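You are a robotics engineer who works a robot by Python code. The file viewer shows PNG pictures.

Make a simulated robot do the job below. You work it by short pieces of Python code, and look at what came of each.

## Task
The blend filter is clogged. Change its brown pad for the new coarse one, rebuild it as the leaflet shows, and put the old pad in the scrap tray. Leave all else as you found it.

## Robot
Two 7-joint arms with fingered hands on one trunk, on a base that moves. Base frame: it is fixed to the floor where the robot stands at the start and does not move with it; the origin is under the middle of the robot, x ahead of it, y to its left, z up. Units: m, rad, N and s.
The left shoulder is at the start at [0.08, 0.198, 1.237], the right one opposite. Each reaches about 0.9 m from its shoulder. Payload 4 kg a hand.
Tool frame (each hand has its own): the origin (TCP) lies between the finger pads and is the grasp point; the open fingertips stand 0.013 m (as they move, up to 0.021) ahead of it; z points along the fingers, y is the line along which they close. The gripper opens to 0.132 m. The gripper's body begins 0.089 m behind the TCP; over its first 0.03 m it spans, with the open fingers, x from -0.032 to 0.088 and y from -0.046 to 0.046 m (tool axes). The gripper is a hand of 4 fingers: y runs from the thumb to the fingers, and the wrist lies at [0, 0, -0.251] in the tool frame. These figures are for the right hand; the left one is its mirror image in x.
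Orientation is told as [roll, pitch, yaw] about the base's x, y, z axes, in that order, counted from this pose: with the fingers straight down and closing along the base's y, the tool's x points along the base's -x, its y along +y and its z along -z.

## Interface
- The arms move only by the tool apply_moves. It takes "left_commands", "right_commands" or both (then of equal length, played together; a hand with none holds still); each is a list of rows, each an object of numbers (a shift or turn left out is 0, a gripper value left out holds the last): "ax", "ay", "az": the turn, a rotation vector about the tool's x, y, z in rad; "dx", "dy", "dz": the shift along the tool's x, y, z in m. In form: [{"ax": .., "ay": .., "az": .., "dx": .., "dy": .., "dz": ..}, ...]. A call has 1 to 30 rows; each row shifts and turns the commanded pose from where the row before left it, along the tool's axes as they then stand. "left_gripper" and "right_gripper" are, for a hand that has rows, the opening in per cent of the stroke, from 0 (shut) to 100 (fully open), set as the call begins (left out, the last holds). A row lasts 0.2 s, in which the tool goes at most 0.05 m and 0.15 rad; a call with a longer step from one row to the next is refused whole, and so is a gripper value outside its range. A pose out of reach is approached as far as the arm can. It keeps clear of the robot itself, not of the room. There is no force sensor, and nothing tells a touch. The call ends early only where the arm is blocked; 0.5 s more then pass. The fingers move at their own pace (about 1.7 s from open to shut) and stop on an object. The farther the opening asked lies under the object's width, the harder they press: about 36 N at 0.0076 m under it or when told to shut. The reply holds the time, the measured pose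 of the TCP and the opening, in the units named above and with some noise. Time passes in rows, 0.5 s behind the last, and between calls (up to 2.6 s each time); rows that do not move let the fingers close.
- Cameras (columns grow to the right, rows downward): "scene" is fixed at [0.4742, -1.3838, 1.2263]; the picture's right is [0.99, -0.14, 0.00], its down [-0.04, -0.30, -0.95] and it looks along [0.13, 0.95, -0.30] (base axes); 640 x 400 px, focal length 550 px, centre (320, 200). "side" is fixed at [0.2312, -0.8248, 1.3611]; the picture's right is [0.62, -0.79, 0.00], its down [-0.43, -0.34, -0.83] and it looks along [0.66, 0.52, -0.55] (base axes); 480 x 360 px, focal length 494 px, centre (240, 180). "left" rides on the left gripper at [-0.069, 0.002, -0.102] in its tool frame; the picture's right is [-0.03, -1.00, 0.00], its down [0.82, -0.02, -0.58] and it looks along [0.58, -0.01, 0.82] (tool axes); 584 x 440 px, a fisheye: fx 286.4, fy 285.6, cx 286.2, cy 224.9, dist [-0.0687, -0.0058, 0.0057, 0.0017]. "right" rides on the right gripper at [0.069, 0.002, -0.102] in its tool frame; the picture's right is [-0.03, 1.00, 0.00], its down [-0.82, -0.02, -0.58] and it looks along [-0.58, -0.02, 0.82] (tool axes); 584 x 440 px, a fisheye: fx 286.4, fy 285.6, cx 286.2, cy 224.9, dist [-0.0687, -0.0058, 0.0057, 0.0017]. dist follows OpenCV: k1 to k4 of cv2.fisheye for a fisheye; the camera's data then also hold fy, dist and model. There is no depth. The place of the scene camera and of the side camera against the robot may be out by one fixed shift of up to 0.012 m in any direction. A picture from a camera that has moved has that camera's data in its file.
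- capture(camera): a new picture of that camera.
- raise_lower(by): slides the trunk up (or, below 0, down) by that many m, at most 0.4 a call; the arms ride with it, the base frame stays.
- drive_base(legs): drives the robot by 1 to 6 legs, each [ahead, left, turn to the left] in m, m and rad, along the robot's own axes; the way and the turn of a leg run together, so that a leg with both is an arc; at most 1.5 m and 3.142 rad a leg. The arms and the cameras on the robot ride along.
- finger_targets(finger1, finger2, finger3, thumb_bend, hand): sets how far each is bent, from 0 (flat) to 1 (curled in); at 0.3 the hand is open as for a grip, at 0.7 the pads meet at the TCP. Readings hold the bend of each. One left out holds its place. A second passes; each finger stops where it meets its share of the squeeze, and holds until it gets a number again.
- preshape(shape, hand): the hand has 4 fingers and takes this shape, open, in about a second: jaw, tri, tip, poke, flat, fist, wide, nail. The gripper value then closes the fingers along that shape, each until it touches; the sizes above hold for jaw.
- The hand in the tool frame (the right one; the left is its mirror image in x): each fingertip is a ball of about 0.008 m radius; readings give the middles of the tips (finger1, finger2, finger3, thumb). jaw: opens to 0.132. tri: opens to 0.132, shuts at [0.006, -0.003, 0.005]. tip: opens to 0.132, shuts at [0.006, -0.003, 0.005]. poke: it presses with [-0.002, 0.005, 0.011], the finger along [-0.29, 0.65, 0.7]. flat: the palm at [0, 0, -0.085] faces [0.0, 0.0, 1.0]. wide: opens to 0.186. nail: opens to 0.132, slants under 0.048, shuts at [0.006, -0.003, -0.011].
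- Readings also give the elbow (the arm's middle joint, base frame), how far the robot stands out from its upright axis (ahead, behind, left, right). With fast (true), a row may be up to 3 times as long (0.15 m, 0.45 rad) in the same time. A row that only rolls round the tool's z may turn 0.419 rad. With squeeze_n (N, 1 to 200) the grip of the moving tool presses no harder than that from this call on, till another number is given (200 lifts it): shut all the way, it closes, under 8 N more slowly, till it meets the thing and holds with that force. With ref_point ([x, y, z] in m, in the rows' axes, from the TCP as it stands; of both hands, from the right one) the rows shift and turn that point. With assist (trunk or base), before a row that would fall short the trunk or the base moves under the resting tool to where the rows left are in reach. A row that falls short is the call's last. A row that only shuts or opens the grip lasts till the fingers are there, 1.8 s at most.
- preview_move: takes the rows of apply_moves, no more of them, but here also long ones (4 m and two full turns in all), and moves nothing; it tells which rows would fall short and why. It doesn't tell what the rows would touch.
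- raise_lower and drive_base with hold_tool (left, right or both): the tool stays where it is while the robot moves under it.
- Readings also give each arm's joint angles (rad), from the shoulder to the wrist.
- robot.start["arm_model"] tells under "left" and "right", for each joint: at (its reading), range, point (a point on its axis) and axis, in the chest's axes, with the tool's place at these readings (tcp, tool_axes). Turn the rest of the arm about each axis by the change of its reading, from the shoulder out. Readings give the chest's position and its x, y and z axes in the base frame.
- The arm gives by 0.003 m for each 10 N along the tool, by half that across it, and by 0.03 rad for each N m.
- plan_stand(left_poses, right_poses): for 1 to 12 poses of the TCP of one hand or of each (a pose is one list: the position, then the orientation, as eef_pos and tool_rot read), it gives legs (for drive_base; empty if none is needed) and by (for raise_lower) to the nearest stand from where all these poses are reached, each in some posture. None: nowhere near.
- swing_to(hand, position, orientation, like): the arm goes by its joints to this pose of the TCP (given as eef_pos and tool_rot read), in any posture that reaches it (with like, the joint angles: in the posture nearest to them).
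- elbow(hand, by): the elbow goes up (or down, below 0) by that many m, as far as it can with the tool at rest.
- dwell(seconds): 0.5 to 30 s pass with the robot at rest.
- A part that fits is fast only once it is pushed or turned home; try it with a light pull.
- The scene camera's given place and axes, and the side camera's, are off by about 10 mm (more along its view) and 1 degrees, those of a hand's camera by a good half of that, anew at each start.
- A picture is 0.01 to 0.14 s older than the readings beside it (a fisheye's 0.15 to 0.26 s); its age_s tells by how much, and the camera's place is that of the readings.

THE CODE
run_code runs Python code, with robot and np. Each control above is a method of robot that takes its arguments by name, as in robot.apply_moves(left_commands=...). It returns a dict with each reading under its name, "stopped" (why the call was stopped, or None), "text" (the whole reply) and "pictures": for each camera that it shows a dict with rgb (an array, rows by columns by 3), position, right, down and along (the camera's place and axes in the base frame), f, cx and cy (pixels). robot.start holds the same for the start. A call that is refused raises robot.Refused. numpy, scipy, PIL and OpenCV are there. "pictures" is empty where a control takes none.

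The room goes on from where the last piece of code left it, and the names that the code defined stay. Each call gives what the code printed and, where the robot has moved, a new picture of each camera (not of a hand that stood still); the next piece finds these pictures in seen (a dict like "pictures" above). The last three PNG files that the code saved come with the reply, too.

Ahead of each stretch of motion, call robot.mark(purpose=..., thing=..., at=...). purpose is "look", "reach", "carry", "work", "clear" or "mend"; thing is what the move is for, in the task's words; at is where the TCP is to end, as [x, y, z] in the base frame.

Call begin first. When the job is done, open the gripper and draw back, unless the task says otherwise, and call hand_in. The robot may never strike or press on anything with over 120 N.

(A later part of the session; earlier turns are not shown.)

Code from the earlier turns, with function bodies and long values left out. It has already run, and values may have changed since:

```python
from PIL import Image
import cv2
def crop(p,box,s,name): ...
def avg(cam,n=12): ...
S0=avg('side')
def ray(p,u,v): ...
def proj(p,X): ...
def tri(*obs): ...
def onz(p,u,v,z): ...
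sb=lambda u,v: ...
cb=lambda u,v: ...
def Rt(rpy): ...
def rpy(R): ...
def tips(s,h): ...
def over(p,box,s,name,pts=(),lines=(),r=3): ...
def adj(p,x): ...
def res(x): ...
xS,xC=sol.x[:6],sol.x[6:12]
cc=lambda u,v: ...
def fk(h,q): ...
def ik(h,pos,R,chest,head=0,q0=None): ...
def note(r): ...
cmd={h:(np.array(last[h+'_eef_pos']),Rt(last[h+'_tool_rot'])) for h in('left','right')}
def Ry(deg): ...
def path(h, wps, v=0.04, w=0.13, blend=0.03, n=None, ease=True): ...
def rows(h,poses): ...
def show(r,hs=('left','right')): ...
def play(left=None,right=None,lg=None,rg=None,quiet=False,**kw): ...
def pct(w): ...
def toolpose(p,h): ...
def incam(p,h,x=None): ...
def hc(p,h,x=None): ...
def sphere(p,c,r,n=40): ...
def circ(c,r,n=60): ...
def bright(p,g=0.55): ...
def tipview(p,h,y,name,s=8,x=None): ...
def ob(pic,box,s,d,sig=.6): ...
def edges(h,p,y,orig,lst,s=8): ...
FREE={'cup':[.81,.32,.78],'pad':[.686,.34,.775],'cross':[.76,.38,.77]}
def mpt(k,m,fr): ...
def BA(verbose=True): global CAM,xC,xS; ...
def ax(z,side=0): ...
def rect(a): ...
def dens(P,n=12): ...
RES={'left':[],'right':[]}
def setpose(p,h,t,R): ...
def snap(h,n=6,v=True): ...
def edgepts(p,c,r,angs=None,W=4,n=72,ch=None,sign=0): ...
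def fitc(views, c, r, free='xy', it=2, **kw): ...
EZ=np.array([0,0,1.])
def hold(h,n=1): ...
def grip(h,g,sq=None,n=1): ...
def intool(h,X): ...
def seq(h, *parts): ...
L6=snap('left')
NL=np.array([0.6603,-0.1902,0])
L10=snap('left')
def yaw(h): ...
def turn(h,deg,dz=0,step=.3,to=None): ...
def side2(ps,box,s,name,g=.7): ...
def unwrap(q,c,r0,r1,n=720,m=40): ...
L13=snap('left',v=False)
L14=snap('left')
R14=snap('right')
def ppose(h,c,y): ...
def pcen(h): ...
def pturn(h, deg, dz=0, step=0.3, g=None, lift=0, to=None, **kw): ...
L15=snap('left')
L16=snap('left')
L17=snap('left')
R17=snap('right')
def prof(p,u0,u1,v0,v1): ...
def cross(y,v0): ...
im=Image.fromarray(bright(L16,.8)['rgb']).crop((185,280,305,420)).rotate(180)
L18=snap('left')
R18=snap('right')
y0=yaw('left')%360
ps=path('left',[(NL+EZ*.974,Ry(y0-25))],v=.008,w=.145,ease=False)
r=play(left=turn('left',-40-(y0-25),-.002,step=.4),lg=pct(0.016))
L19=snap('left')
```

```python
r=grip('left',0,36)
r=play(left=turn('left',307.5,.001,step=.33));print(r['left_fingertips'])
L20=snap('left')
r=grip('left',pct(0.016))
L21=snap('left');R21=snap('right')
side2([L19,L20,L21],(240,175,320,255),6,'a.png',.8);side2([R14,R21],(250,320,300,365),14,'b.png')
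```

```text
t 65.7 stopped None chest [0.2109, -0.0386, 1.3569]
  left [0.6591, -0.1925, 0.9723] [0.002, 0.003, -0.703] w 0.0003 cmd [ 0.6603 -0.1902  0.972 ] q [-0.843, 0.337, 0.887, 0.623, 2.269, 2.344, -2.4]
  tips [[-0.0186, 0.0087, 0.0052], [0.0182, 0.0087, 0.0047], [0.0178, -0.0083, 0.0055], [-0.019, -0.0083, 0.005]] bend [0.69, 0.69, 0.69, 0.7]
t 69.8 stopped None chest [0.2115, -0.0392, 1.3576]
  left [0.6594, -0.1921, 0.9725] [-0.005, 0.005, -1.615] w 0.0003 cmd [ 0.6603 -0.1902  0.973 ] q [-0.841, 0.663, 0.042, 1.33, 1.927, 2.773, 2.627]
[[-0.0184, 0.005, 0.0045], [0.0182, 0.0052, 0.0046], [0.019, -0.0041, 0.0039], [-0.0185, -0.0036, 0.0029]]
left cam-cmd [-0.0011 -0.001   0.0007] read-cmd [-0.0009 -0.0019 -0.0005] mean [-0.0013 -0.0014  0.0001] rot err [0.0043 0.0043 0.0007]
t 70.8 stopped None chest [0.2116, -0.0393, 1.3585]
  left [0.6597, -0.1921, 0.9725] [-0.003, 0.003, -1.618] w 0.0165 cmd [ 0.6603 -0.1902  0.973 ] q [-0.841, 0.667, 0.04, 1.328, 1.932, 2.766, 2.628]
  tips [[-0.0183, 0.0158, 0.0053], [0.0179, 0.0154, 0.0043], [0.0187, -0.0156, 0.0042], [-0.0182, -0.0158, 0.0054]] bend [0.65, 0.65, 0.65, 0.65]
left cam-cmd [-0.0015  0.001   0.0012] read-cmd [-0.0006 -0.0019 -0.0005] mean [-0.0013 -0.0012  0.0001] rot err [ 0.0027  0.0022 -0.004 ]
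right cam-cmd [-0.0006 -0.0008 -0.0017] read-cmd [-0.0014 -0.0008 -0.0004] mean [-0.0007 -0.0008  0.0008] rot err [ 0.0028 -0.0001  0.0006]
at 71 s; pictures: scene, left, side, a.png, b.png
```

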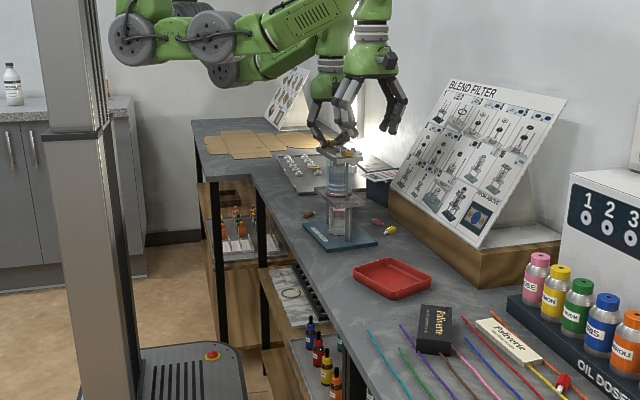

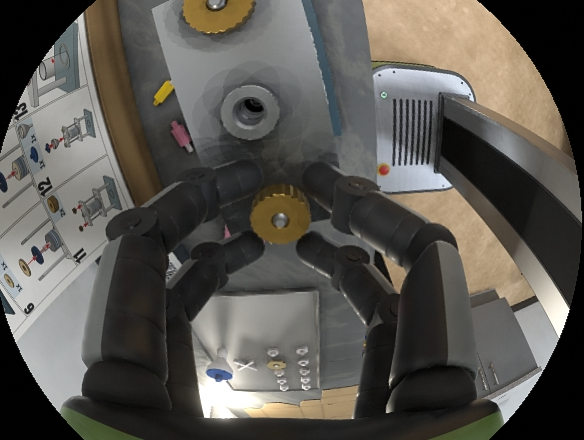

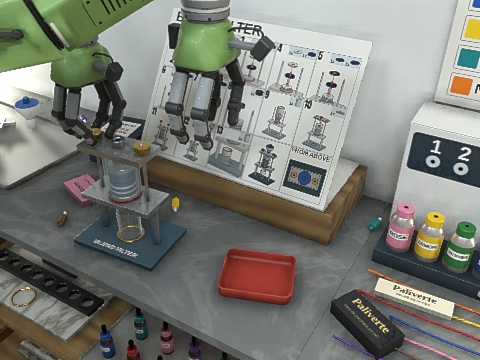

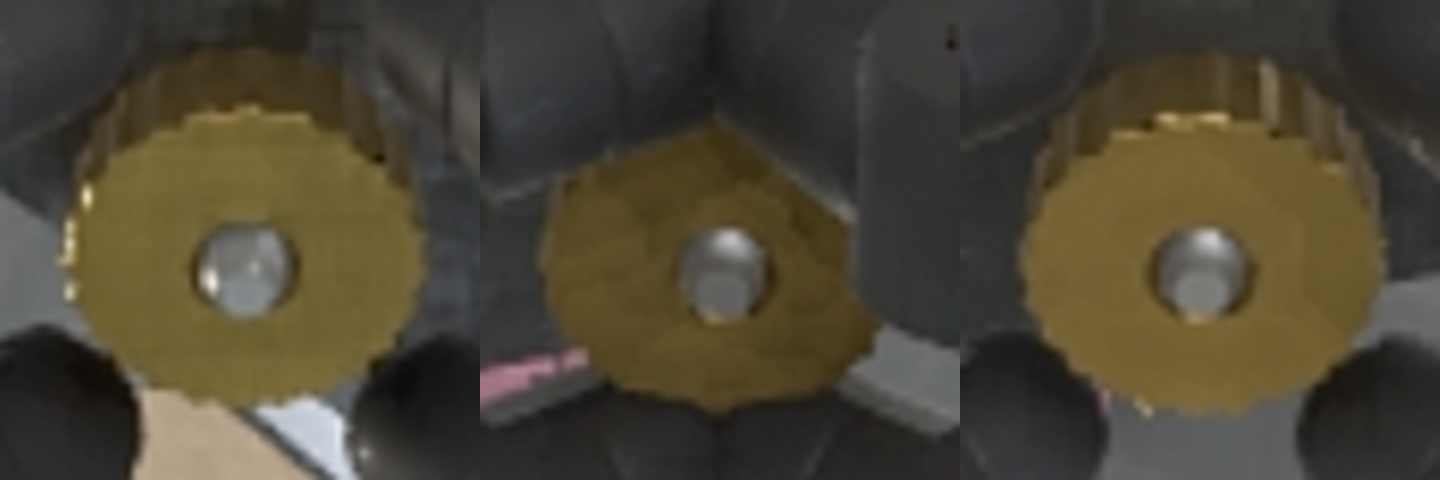

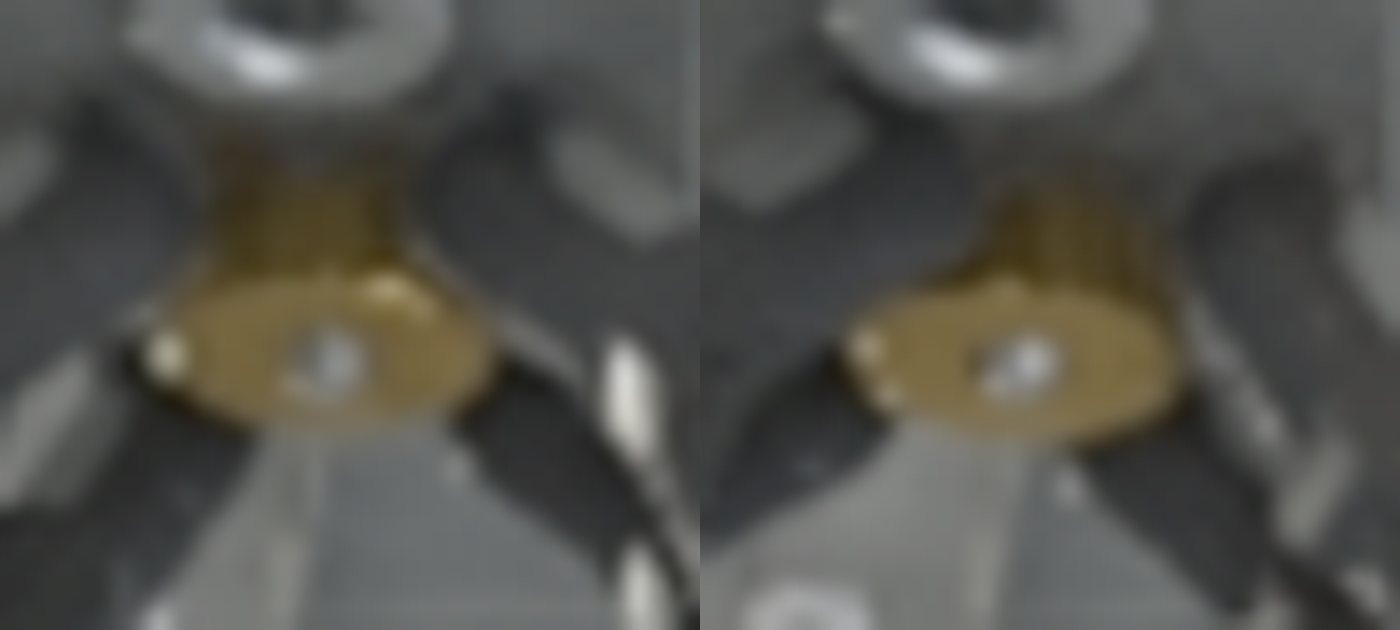

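```python
def nutfit(p,h,c,z,r=.013,angs=None,free='z'):
    q=hc(p,h);return fitc([(q,angs)],c+EZ*z,r,free,ch=[1,0,-1],sign=-1)
def farside(h,w=80): a=yaw(h)+(180 if h=='left' else 0);return np.arange(a-w,a+w+1,4.)
for p in (L13,L21): nutfit(p,'left',NL,.9705,angs=farside('left',100))
LOG=[]
def cycle(h,c,z0,deg,dz,opened=True,op=.016,sq=36,step=.36):
    # wind back open, close, turn
    ps=([] if opened else hold(h,1))+turn(h,-deg,to=c+EZ*z0,step=.41)
    play(**{h:ps,h[0]+'g':pct(op)},quiet=True)
    a=snap(h,4,v=False)
    r=play(**{h:hold(h,1)+turn(h,deg,dz,step=step),h[0]+'g':0},squeeze_n=sq,quiet=True)
    b=snap(h,4,v=False);RES[h]=RES[h][:-2]
    print('t',r['t'],'cmd',cmd[h][0],'read',r[h+'_eef_pos'],r[h+'_tool_rot'],'tips',r[h+'_fingertips']);LOG.append((a,b));return a,b
a,b=cycle('left',NL,.973,307.5,.0025)
nutfit(a,'left',NL,.9712,angs=np.arange(140-100,140+100,4.))
side2([a,b],(240,175,320,255),8,'a.png',.7)
```

```text
fit [ 0.6603 -0.1902  0.9713  0.013 ] n 51 med 0.54
fit [ 0.6603 -0.1902  0.9721  0.013 ] n 51 med 0.4
t 78.5 cmd [ 0.6603 -0.1902  0.9755] read [0.6595, -0.1919, 0.9749] [0.001, 0.0, -1.615] tips [[-0.0183, 0.0044, 0.0055], [0.0181, 0.0058, 0.0035], [0.0182, -0.0037, 0.0044], [-0.0185, -0.0047, 0.0049]]
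fit [ 0.6603 -0.1902  0.9702  0.013 ] n 50 med 0.34
at 79 s; pictures: scene, left, side, a.png
```

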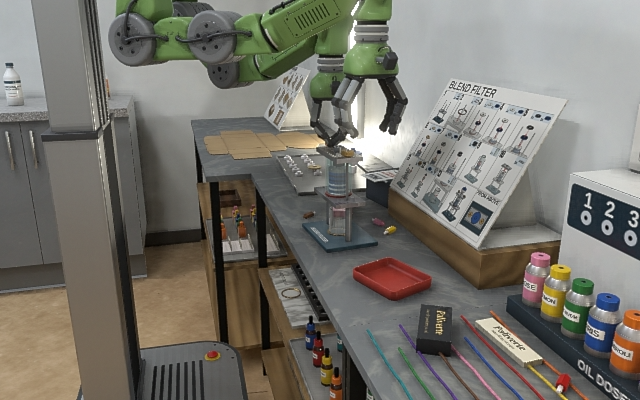

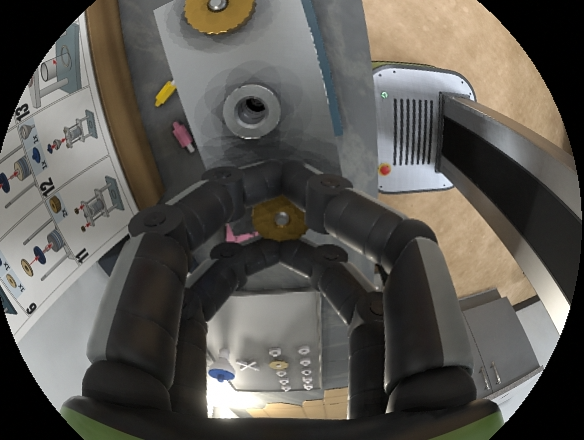

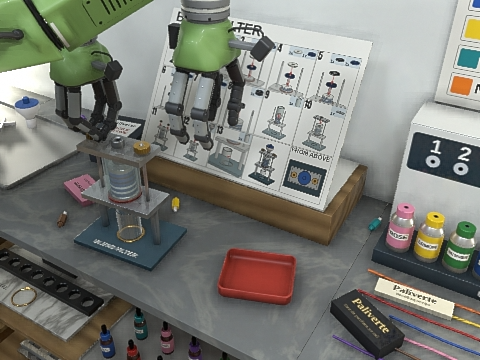

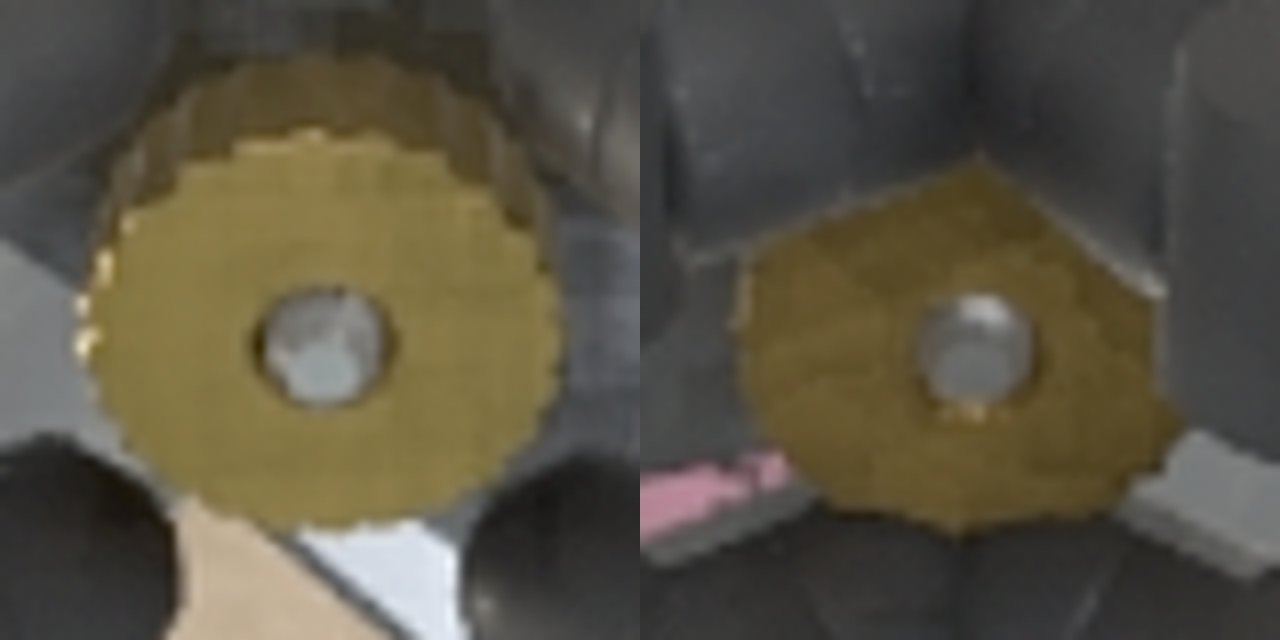

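```python
a,b=cycle('left',NL,.9735,307.5,.003,opened=False)
side2([LOG[-2][0],a,LOG[-2][1],b],(250,185,310,250),6,'a.png',.7)
```

```text
t 86.9 cmd [ 0.6603 -0.1902  0.9765] read [0.6598, -0.191, 0.9742] [-0.004, 0.003, -1.621] tips [[-0.0185, 0.005, 0.0053], [0.0179, 0.0043, 0.0037], [0.0184, -0.0047, 0.0044], [-0.019, -0.0034, 0.0038]]
at 87 s; pictures: scene, side, a.png
```

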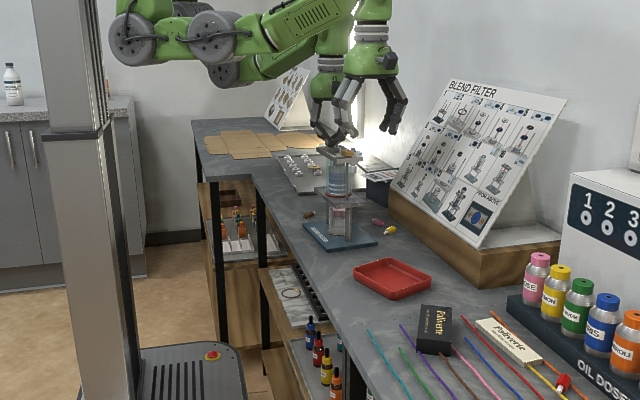

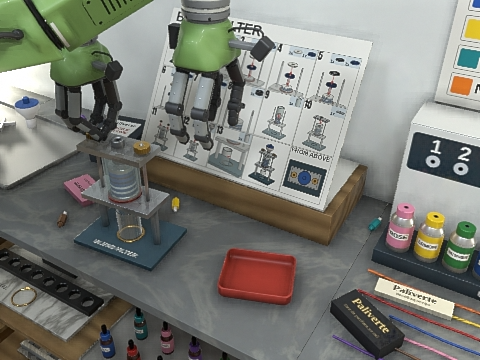

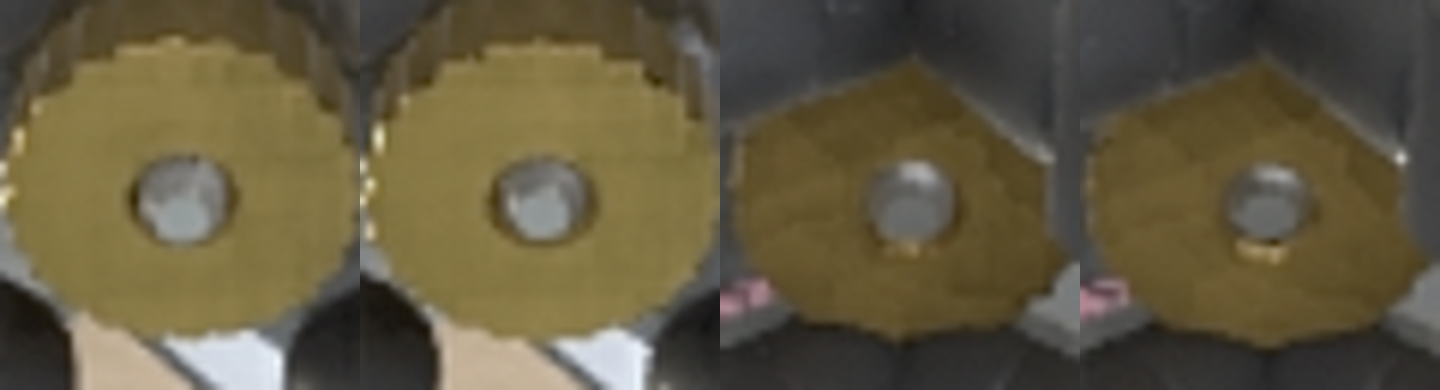

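```python
def shift(pa,pb,box):
    f=lambda p:cv2.GaussianBlur(p['rgb'].astype(np.float32).mean(2),(0,0),1.0)
    A=f(pa)[box[1]:box[3],box[0]:box[2]];B=f(pb);W=np.array([[1,0,box[0]],[0,1,box[1]]],np.float32)
    c,W=cv2.findTransformECC(A,B,W,cv2.MOTION_TRANSLATION,(3,100,1e-6),None,1);return np.array([W[0,2]-box[0],W[1,2]-box[1]])
Sprev=avg('side',4);z0=.9735
def unscrew(h,c,n,box,deg=307.5):
    global Sprev,z0
    for i in range(n):
        z0+=.001*deg/360
        a,b=cycle(h,c,z0,deg,.003,opened=False)
        Sn=avg('side',4);d=shift(Sprev,Sn,box);Sprev=Sn
        pz=(proj(adj(S0,xS),cmd[h][0]+EZ*.051)-proj(adj(S0,xS),cmd[h][0]+EZ*.05))[0,1];rise=d[1]/pz
        print('  hand rose',round(rise,2),'mm',d)
        if rise>1.6 or rise<.3: break
    side2([LOG[-2][0],a,LOG[-2][1],b],(250,185,310,250),6,'a.png',.7)
unscrew('left',NL,1,(58,70,108,120))
```

```text
t 95.6 cmd [ 0.6603 -0.1902  0.9774] read [0.6608, -0.1917, 0.9759] [-0.002, 0.006, -1.62] tips [[-0.0181, 0.0056, 0.0039], [0.0184, 0.005, 0.0048], [0.0181, -0.004, 0.0054], [-0.0195, -0.0005, 0.003]]
  hand rose 0.92 mm [ 0.825  -0.5296]
at 96 s; pictures: scene, side, a.png
```

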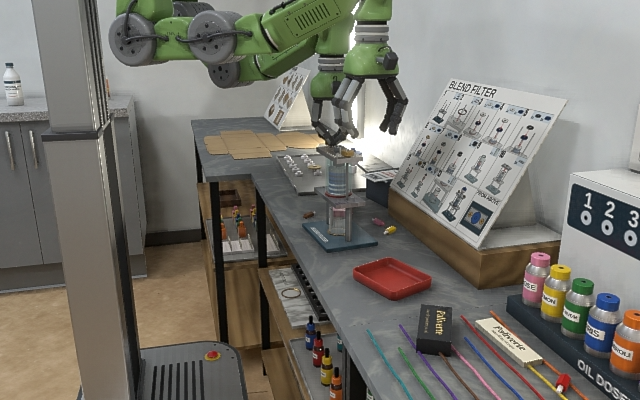

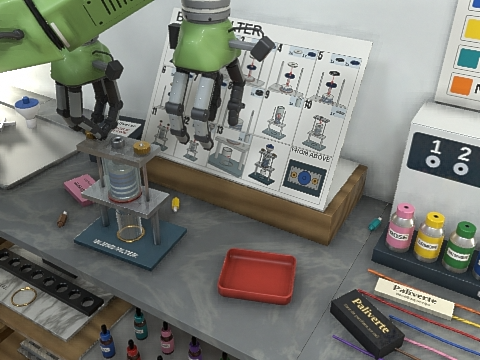

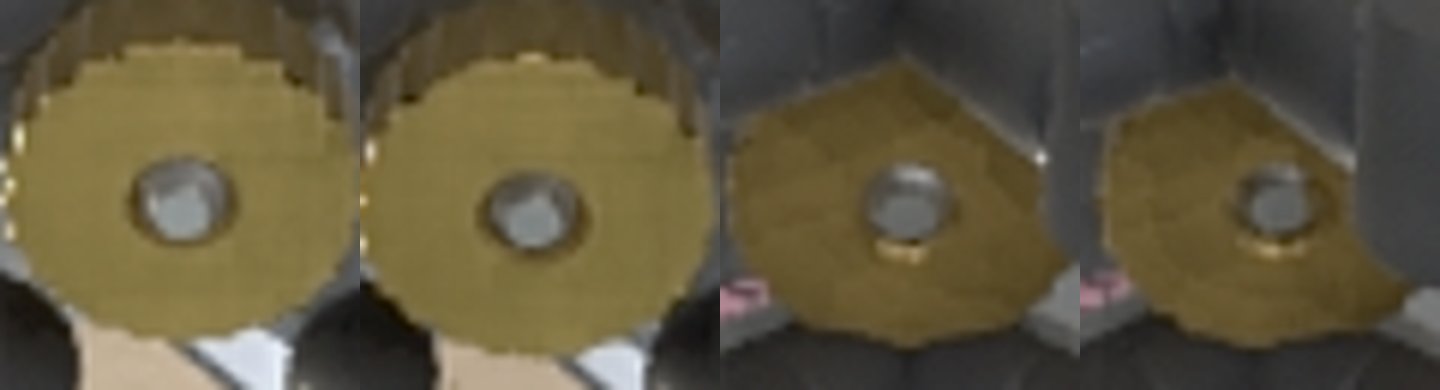

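```python
def cycle(h,c,z0,back,deg,dz,opened=False,op=.016,sq=36,step=.38):
    ps=([] if opened else hold(h,1))+turn(h,-back,to=c+EZ*z0,step=.41)
    r=play(**{h:ps,h[0]+'g':pct(op)},quiet=True)
    a=snap(h,4,v=False);q0=r[h+'_joint angles'][6]
    r=play(**{h:hold(h,1)+turn(h,deg,dz,step=step),h[0]+'g':0},squeeze_n=sq,quiet=True)
    b=snap(h,4,v=False);RES[h]=RES[h][:-2]
    print('t',r['t'],'cmd',cmd[h][0],'read',r[h+'_eef_pos'],r[h+'_tool_rot'],'q7',q0,r[h+'_joint angles'][6],'tips',np.array(r[h+'_fingertips'])[:,1]);LOG.append((a,b));return a,b
def unscrew(h,c,n,box,deg=330,pitch=.0009):
    global Sprev,z0
    for i in range(n):
        z0+=pitch*deg/360
        a,b=cycle(h,c,z0,deg,deg,.003)
        Sn=avg('side',4);d=shift(Sprev,Sn,box);Sprev=Sn
        pz=(proj(adj(S0,xS),cmd[h][0]+EZ*.051)-proj(adj(S0,xS),cmd[h][0]+EZ*.05))[0,1];rise=d[1]/pz
        print('  hand rose',round(rise,2),'mm',d)
        if rise>1.7 or rise<0: break
    side2([LOG[-2][0],a,LOG[-2][1],b],(250,185,310,250),6,'a.png',.7)
unscrew('left',NL,2,(58,70,108,120),335)
over(bright(hc(snap('right',v=False),'right'),.7),(235,300,315,385),10,'b.png')
```

```text
t 104.6 cmd [ 0.6603 -0.1902  0.9782] read [0.6596, -0.1912, 0.9779] [-0.003, 0.003, -1.613] q7 -2.847 2.585 tips [ 0.0052  0.0045 -0.0041 -0.0024]
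  hand rose 2.52 mm [-1.001  -1.4534]
at 105 s; pictures: scene, side, a.png, b.png
```

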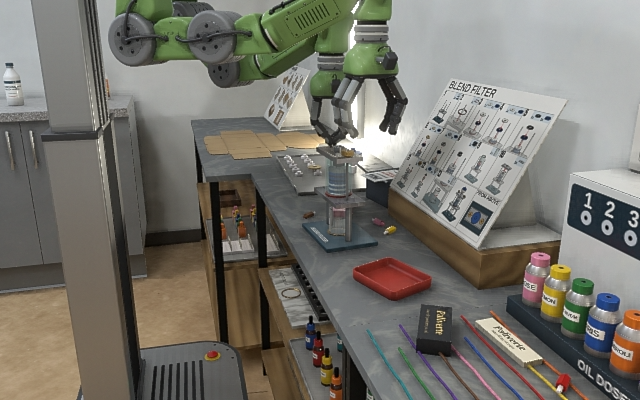

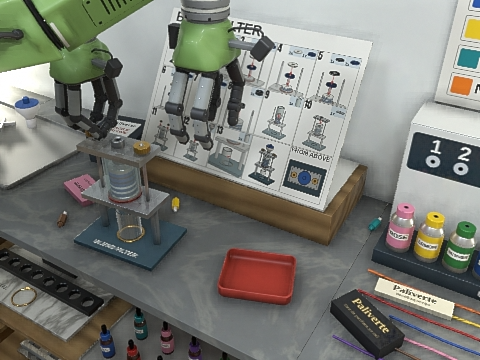

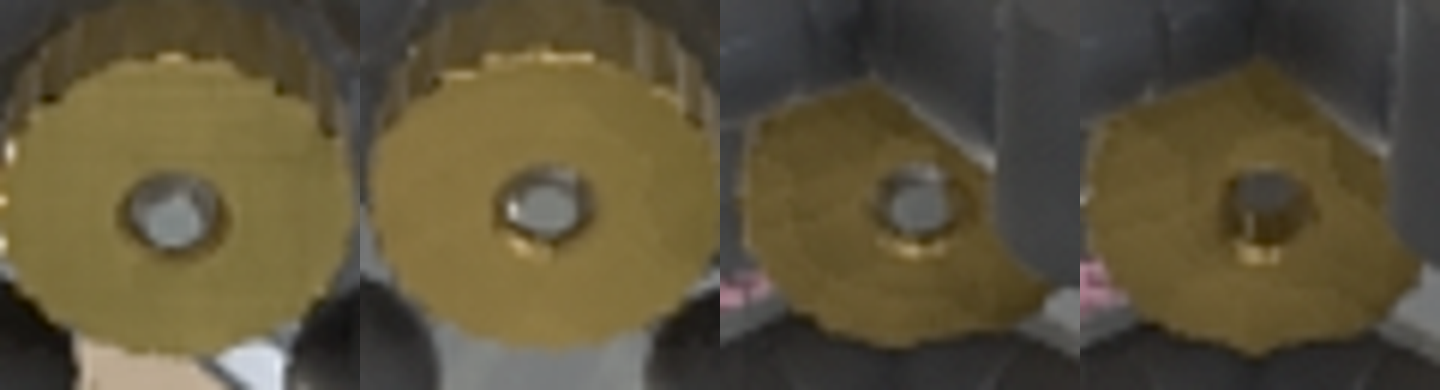

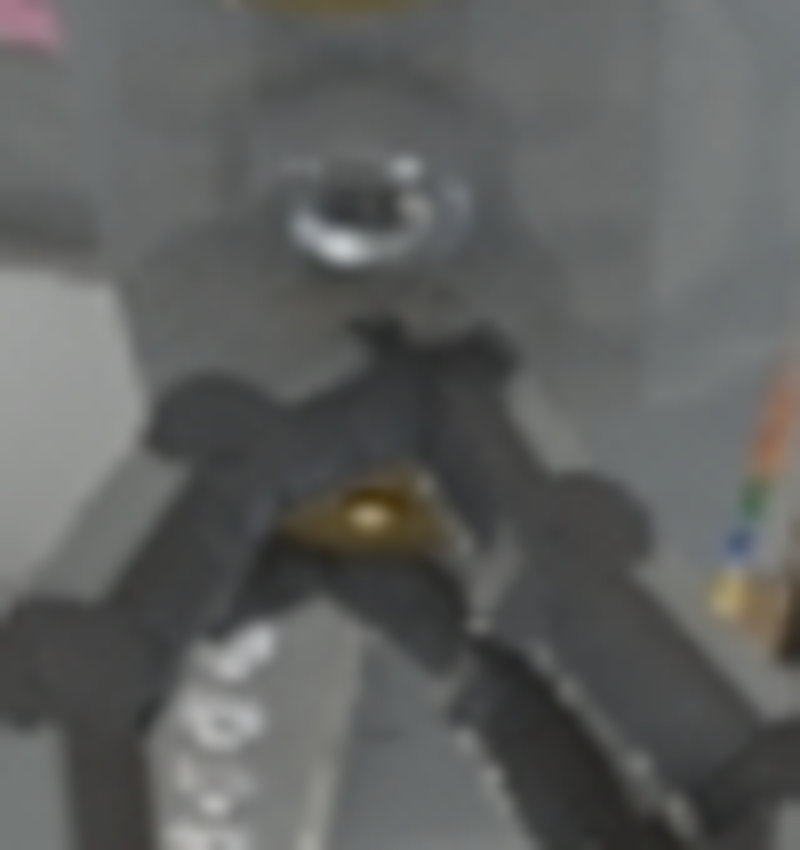

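```python
robot.mark(purpose='carry',thing='left brass nut',at=[0.645,0.14,0.778])
r=play(left=path('left',[(NL+EZ*1.005,None)],v=.008))
L22=snap('left');R22=snap('right')
over(bright(hc(R22,'right'),.7),(235,310,315,400),10,'b.png',pts=[NL+EZ*z for z in np.arange(.96,1.011,.01)])
over(bright(adj(avg('scene',8),xC),.7),(305,110,365,170),16,'c.png',pts=[NL+EZ*z for z in np.arange(.96,1.011,.01)])
q=CAM['L1']
for n,uv in {'near front':(289,195),'near back':(298,14),'far front':(54,194),'far back':(34,70)}.items(): print(n,onz(q,*uv,.769))
q=hc(L6,'left');A=FREE['pegA'];B=FREE['pegB']
over(q,(40,30,160,190),7,'a.png',lines=[circ(A,.004),circ(A-EZ*.009,.011),circ(A-EZ*.018,.011),circ(B,.004),circ(B-EZ*.009,.011),circ(B-EZ*.018,.011),circ(FREE['pad'],.0205)])
```

```text
t 106.0 stopped None chest [0.2108, -0.0392, 1.3582]
  left [0.6591, -0.1917, 1.0048] [-0.003, 0.005, -1.619] w 0.0002 cmd [ 0.6603 -0.1902  1.005 ] q [-0.841, 0.539, 0.408, 1.117, 1.824, 2.885, 2.519]
left cam-cmd [-0.0031 -0.0007  0.0007] read-cmd [-0.0012 -0.0015 -0.0002] mean [-0.0015 -0.0012  0.0003] rot err [ 0.0045  0.0026 -0.0044]
right cam-cmd [-0.0008 -0.0008 -0.0016] read-cmd [-0.0015 -0.0008 -0.0003] mean [-0.0008 -0.0008  0.0003] rot err [ 0.0028 -0.0002  0.0006]
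near front [0.6117 0.0825 0.769 ]
near back [0.8642 0.1058 0.769 ]
far front [0.5742 0.5359 0.769 ]
far back [0.8274 0.5519 0.769 ]
at 106 s; pictures: scene, left, side, b.png, c.png, a.png
```

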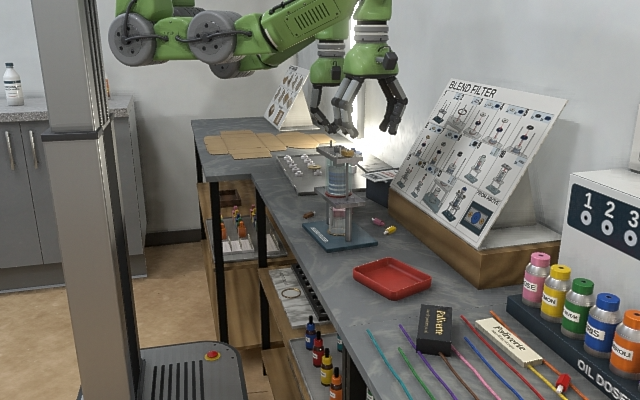

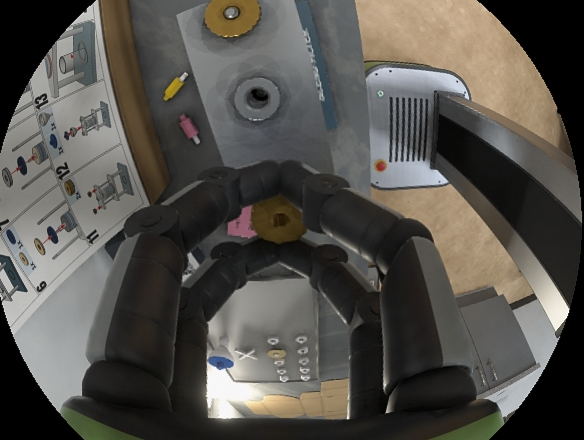

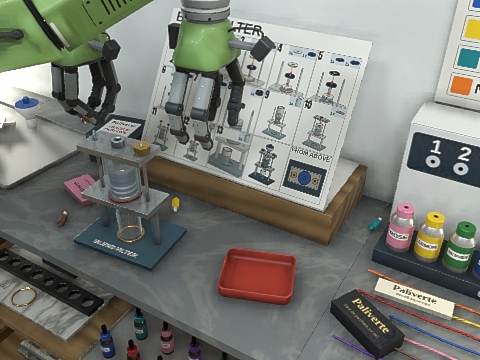

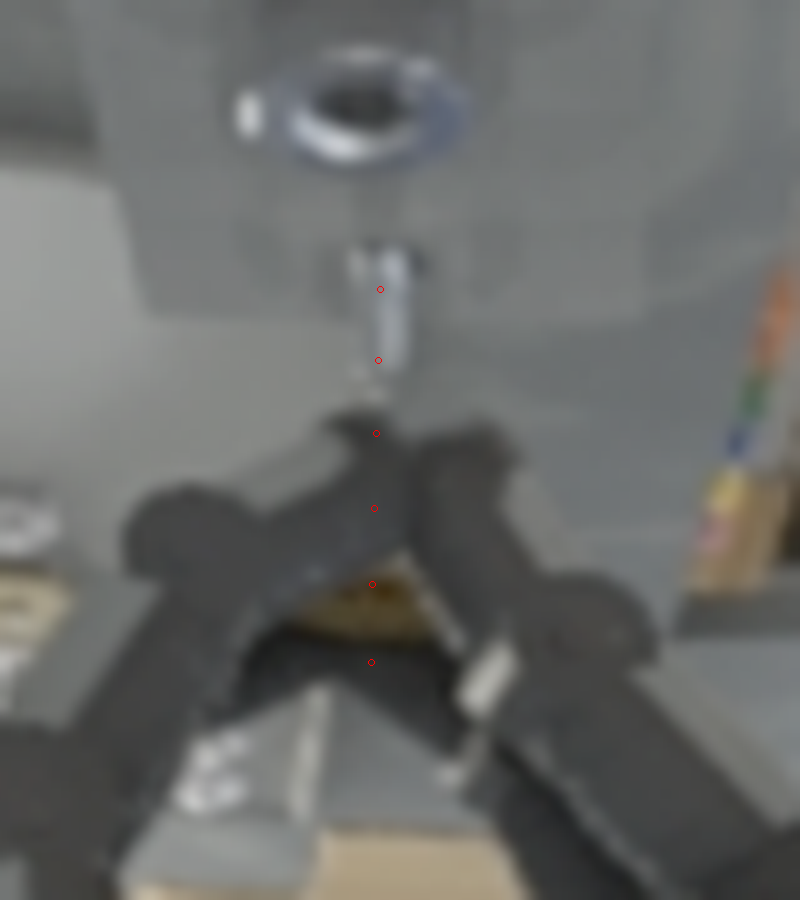

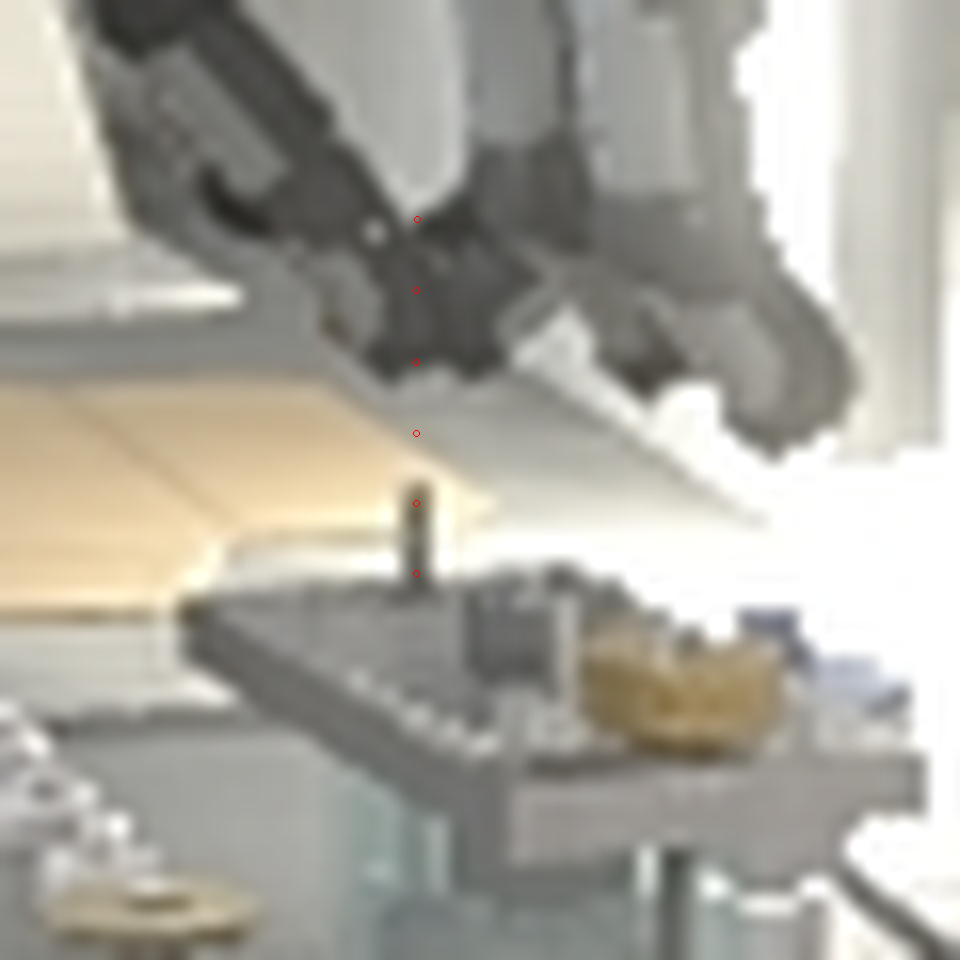

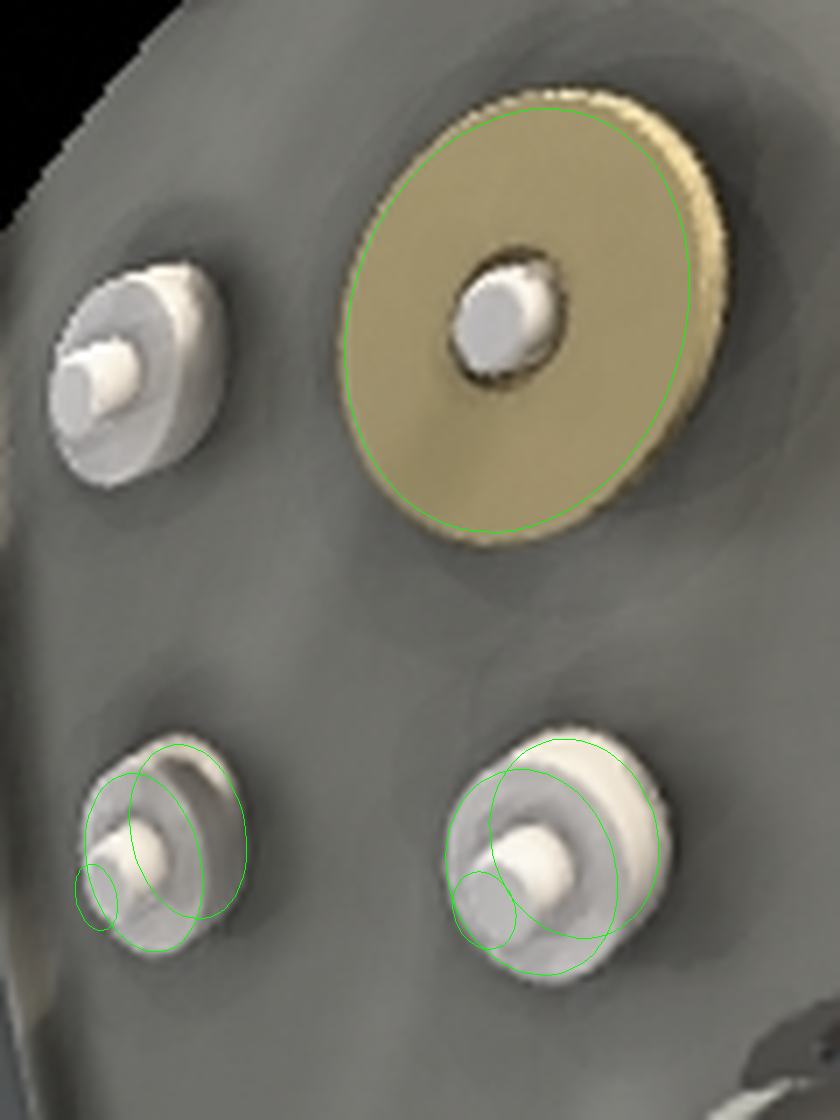

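```python
NUTL=np.array([0.648,0.130,0]);NR=np.array([0.6808,-0.2845,0])
pl=path('left',[([0.655,-0.10,1.005],Ry(250)),(NUTL+EZ*0.86,Ry(190)),(NUTL+EZ*0.80,Ry(185))],v=.04,blend=.06)
pr=hold('right',3)+path('right',[(ppose('right',NR+EZ*1.005,5)[0]+[0,-.03,.02],Ry(35)),ppose('right',NR+EZ*1.0,5)],w=.145,v=.03)
print(len(pl),len(pr),robot.preview_move(left_commands=rows('left',pl))['text'],robot.preview_move(right_commands=rows('right',pr))['text'])
r=play(left=pl,right=pr,rg=pct(0.036))
L23=snap('left');R23=snap('right')
q=hc(R23,'right');x=nutfit(R23,'right',NR,.9704,angs=np.arange(5-100,5+100,4.),free='xy')
over(bright(q,.8),(190,130,400,310),5,'a.png',lines=[circ(x[:3],.013)],pts=[ax(.9688),NL+EZ*.9725])
```

```text
14 17 every row is in reach
left fingertips at the last pose, as now bent (base frame): [[0.63, 0.121, 0.797], [0.666, 0.125, 0.797], [0.666, 0.134, 0.797], [0.629, 0.131, 0.797]] every row is in reach
right fingertips at the last pose, as now bent (base frame): [[0.641, -0.251, 0.996], [0.677, -0.247, 0.996], [0.683, -0.321, 0.996], [0.648, -0.325, 0.996]]
t 110.3 stopped None chest [0.2092, -0.0373, 1.3587]
  left [0.6483, 0.1276, 0.8007] [-0.002, -0.001, -3.059] w 0.0002 cmd [0.648 0.13  0.8  ] q [-0.197, -0.201, 0.656, 1.213, 2.45, 2.054, 1.063]
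  right [0.6626, -0.2854, 1.0009] [0.0, 0.004, 0.091] w 0.0362 cmd [ 0.6629 -0.2861  1.    ] q [0.265, -0.52, 1.452, 1.129, 1.829, 2.88, 0.0]
left cam-cmd [ 0.0004 -0.0001  0.0006] read-cmd [ 0.0003 -0.0024  0.0007] mean [-0.0013 -0.0011  0.0003] rot err [ 0.0005  0.0008 -0.0041]
right cam-cmd [-0.0022  0.0007  0.0008] read-cmd [-0.0003  0.0007  0.0009] mean [-0.0008 -0.0007  0.0002] rot err [0.0009 0.0037 0.0043]
fit [ 0.6803 -0.2863  0.9704  0.013 ] n 50 med 0.08
at 110 s; pictures: scene, right, left, side, a.png
```

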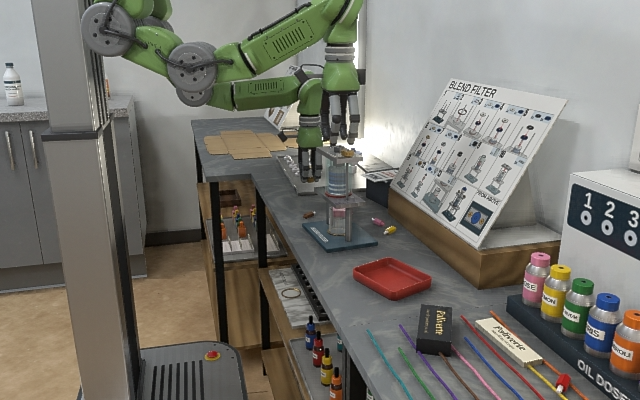

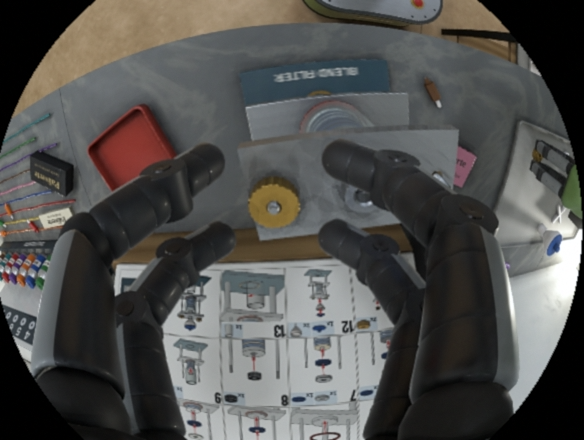

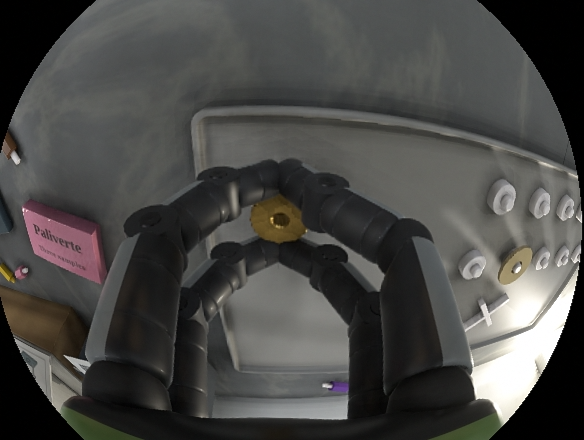

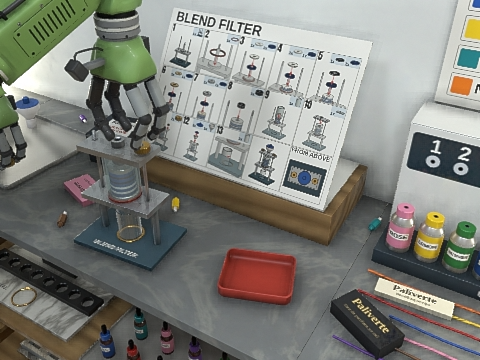

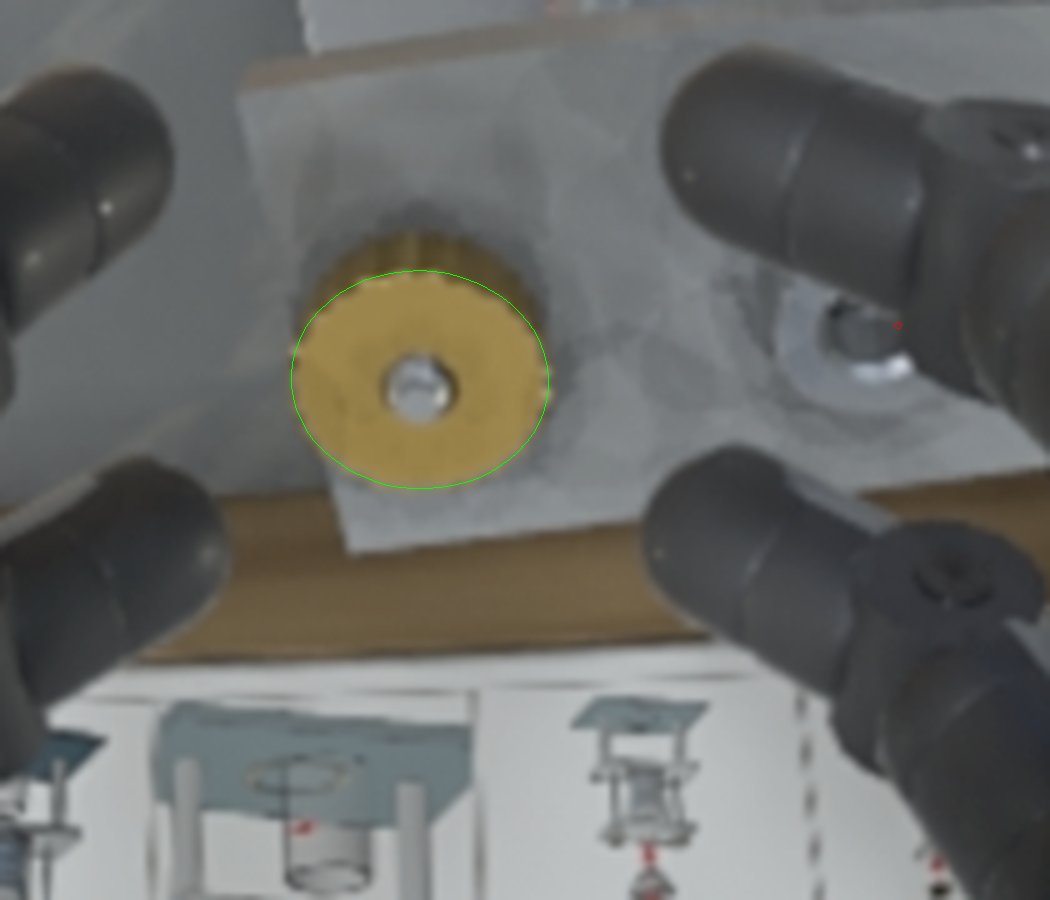

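```python
NR=np.array([0.6803,-0.2863,0])
robot.mark(purpose='reach',thing='right brass nut',at=ppose('right',NR+EZ*0.972,5)[0].tolist())
pl=path('left',[(NUTL+EZ*0.7805,None)],v=.006)
pr=path('right',[ppose('right',NR+EZ*0.972,5)],v=.008)
r=play(left=pl,right=pr,rg=pct(0.031))
L24=snap('left');R24=snap('right')
q=hc(R24,'right');x=nutfit(R24,'right',NR,.9704,angs=np.r_[np.arange(5-60,5+60,4.),np.arange(185-50,185+50,4.)],free='xy')
over(bright(q,.8),(190,170,400,320),5,'a.png',lines=[circ(x[:3],.013)],pts=[ax(.9688),NL+EZ*.9725])
over(bright(adj(avg('scene',8),xC),.7),(280,150,340,200),14,'c.png',pts=[NUTL+EZ*.7645])
over(bright(adj(avg('side',8),xS),.7),(0,130,60,190),14,'b.png',pts=[NUTL+EZ*.7645])
```

```text
t 111.7 stopped None chest [0.21, -0.0373, 1.3593]
  left [0.6484, 0.1291, 0.781] [-0.002, -0.001, -3.057] w 0.0002 cmd [0.648  0.13   0.7805] q [-0.199, -0.164, 0.585, 1.194, 2.494, 1.974, 1.107]
  right [0.6629, -0.2883, 0.9736] [0.0, 0.006, 0.091] w 0.0309 cmd [ 0.6624 -0.2879  0.972 ] q [0.271, -0.529, 1.396, 1.126, 2.035, 2.651, 0.201]
left cam-cmd [-0.0004  0.0006  0.0011] read-cmd [ 0.0004 -0.0009  0.0005] mean [-0.0012 -0.001   0.0004] rot err [ 0.0001  0.0015 -0.002 ]
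right cam-cmd [-0.0005  0.0001  0.0005] read-cmd [ 0.0005 -0.0004  0.0016] mean [-0.0007 -0.0006  0.0002] rot err [0.0016 0.0055 0.0041]
fit [ 0.676  -0.2864  0.9704  0.013 ] n 55 med 0.41
at 112 s; pictures: scene, right, left, side, a.png, c.png, b.png
```

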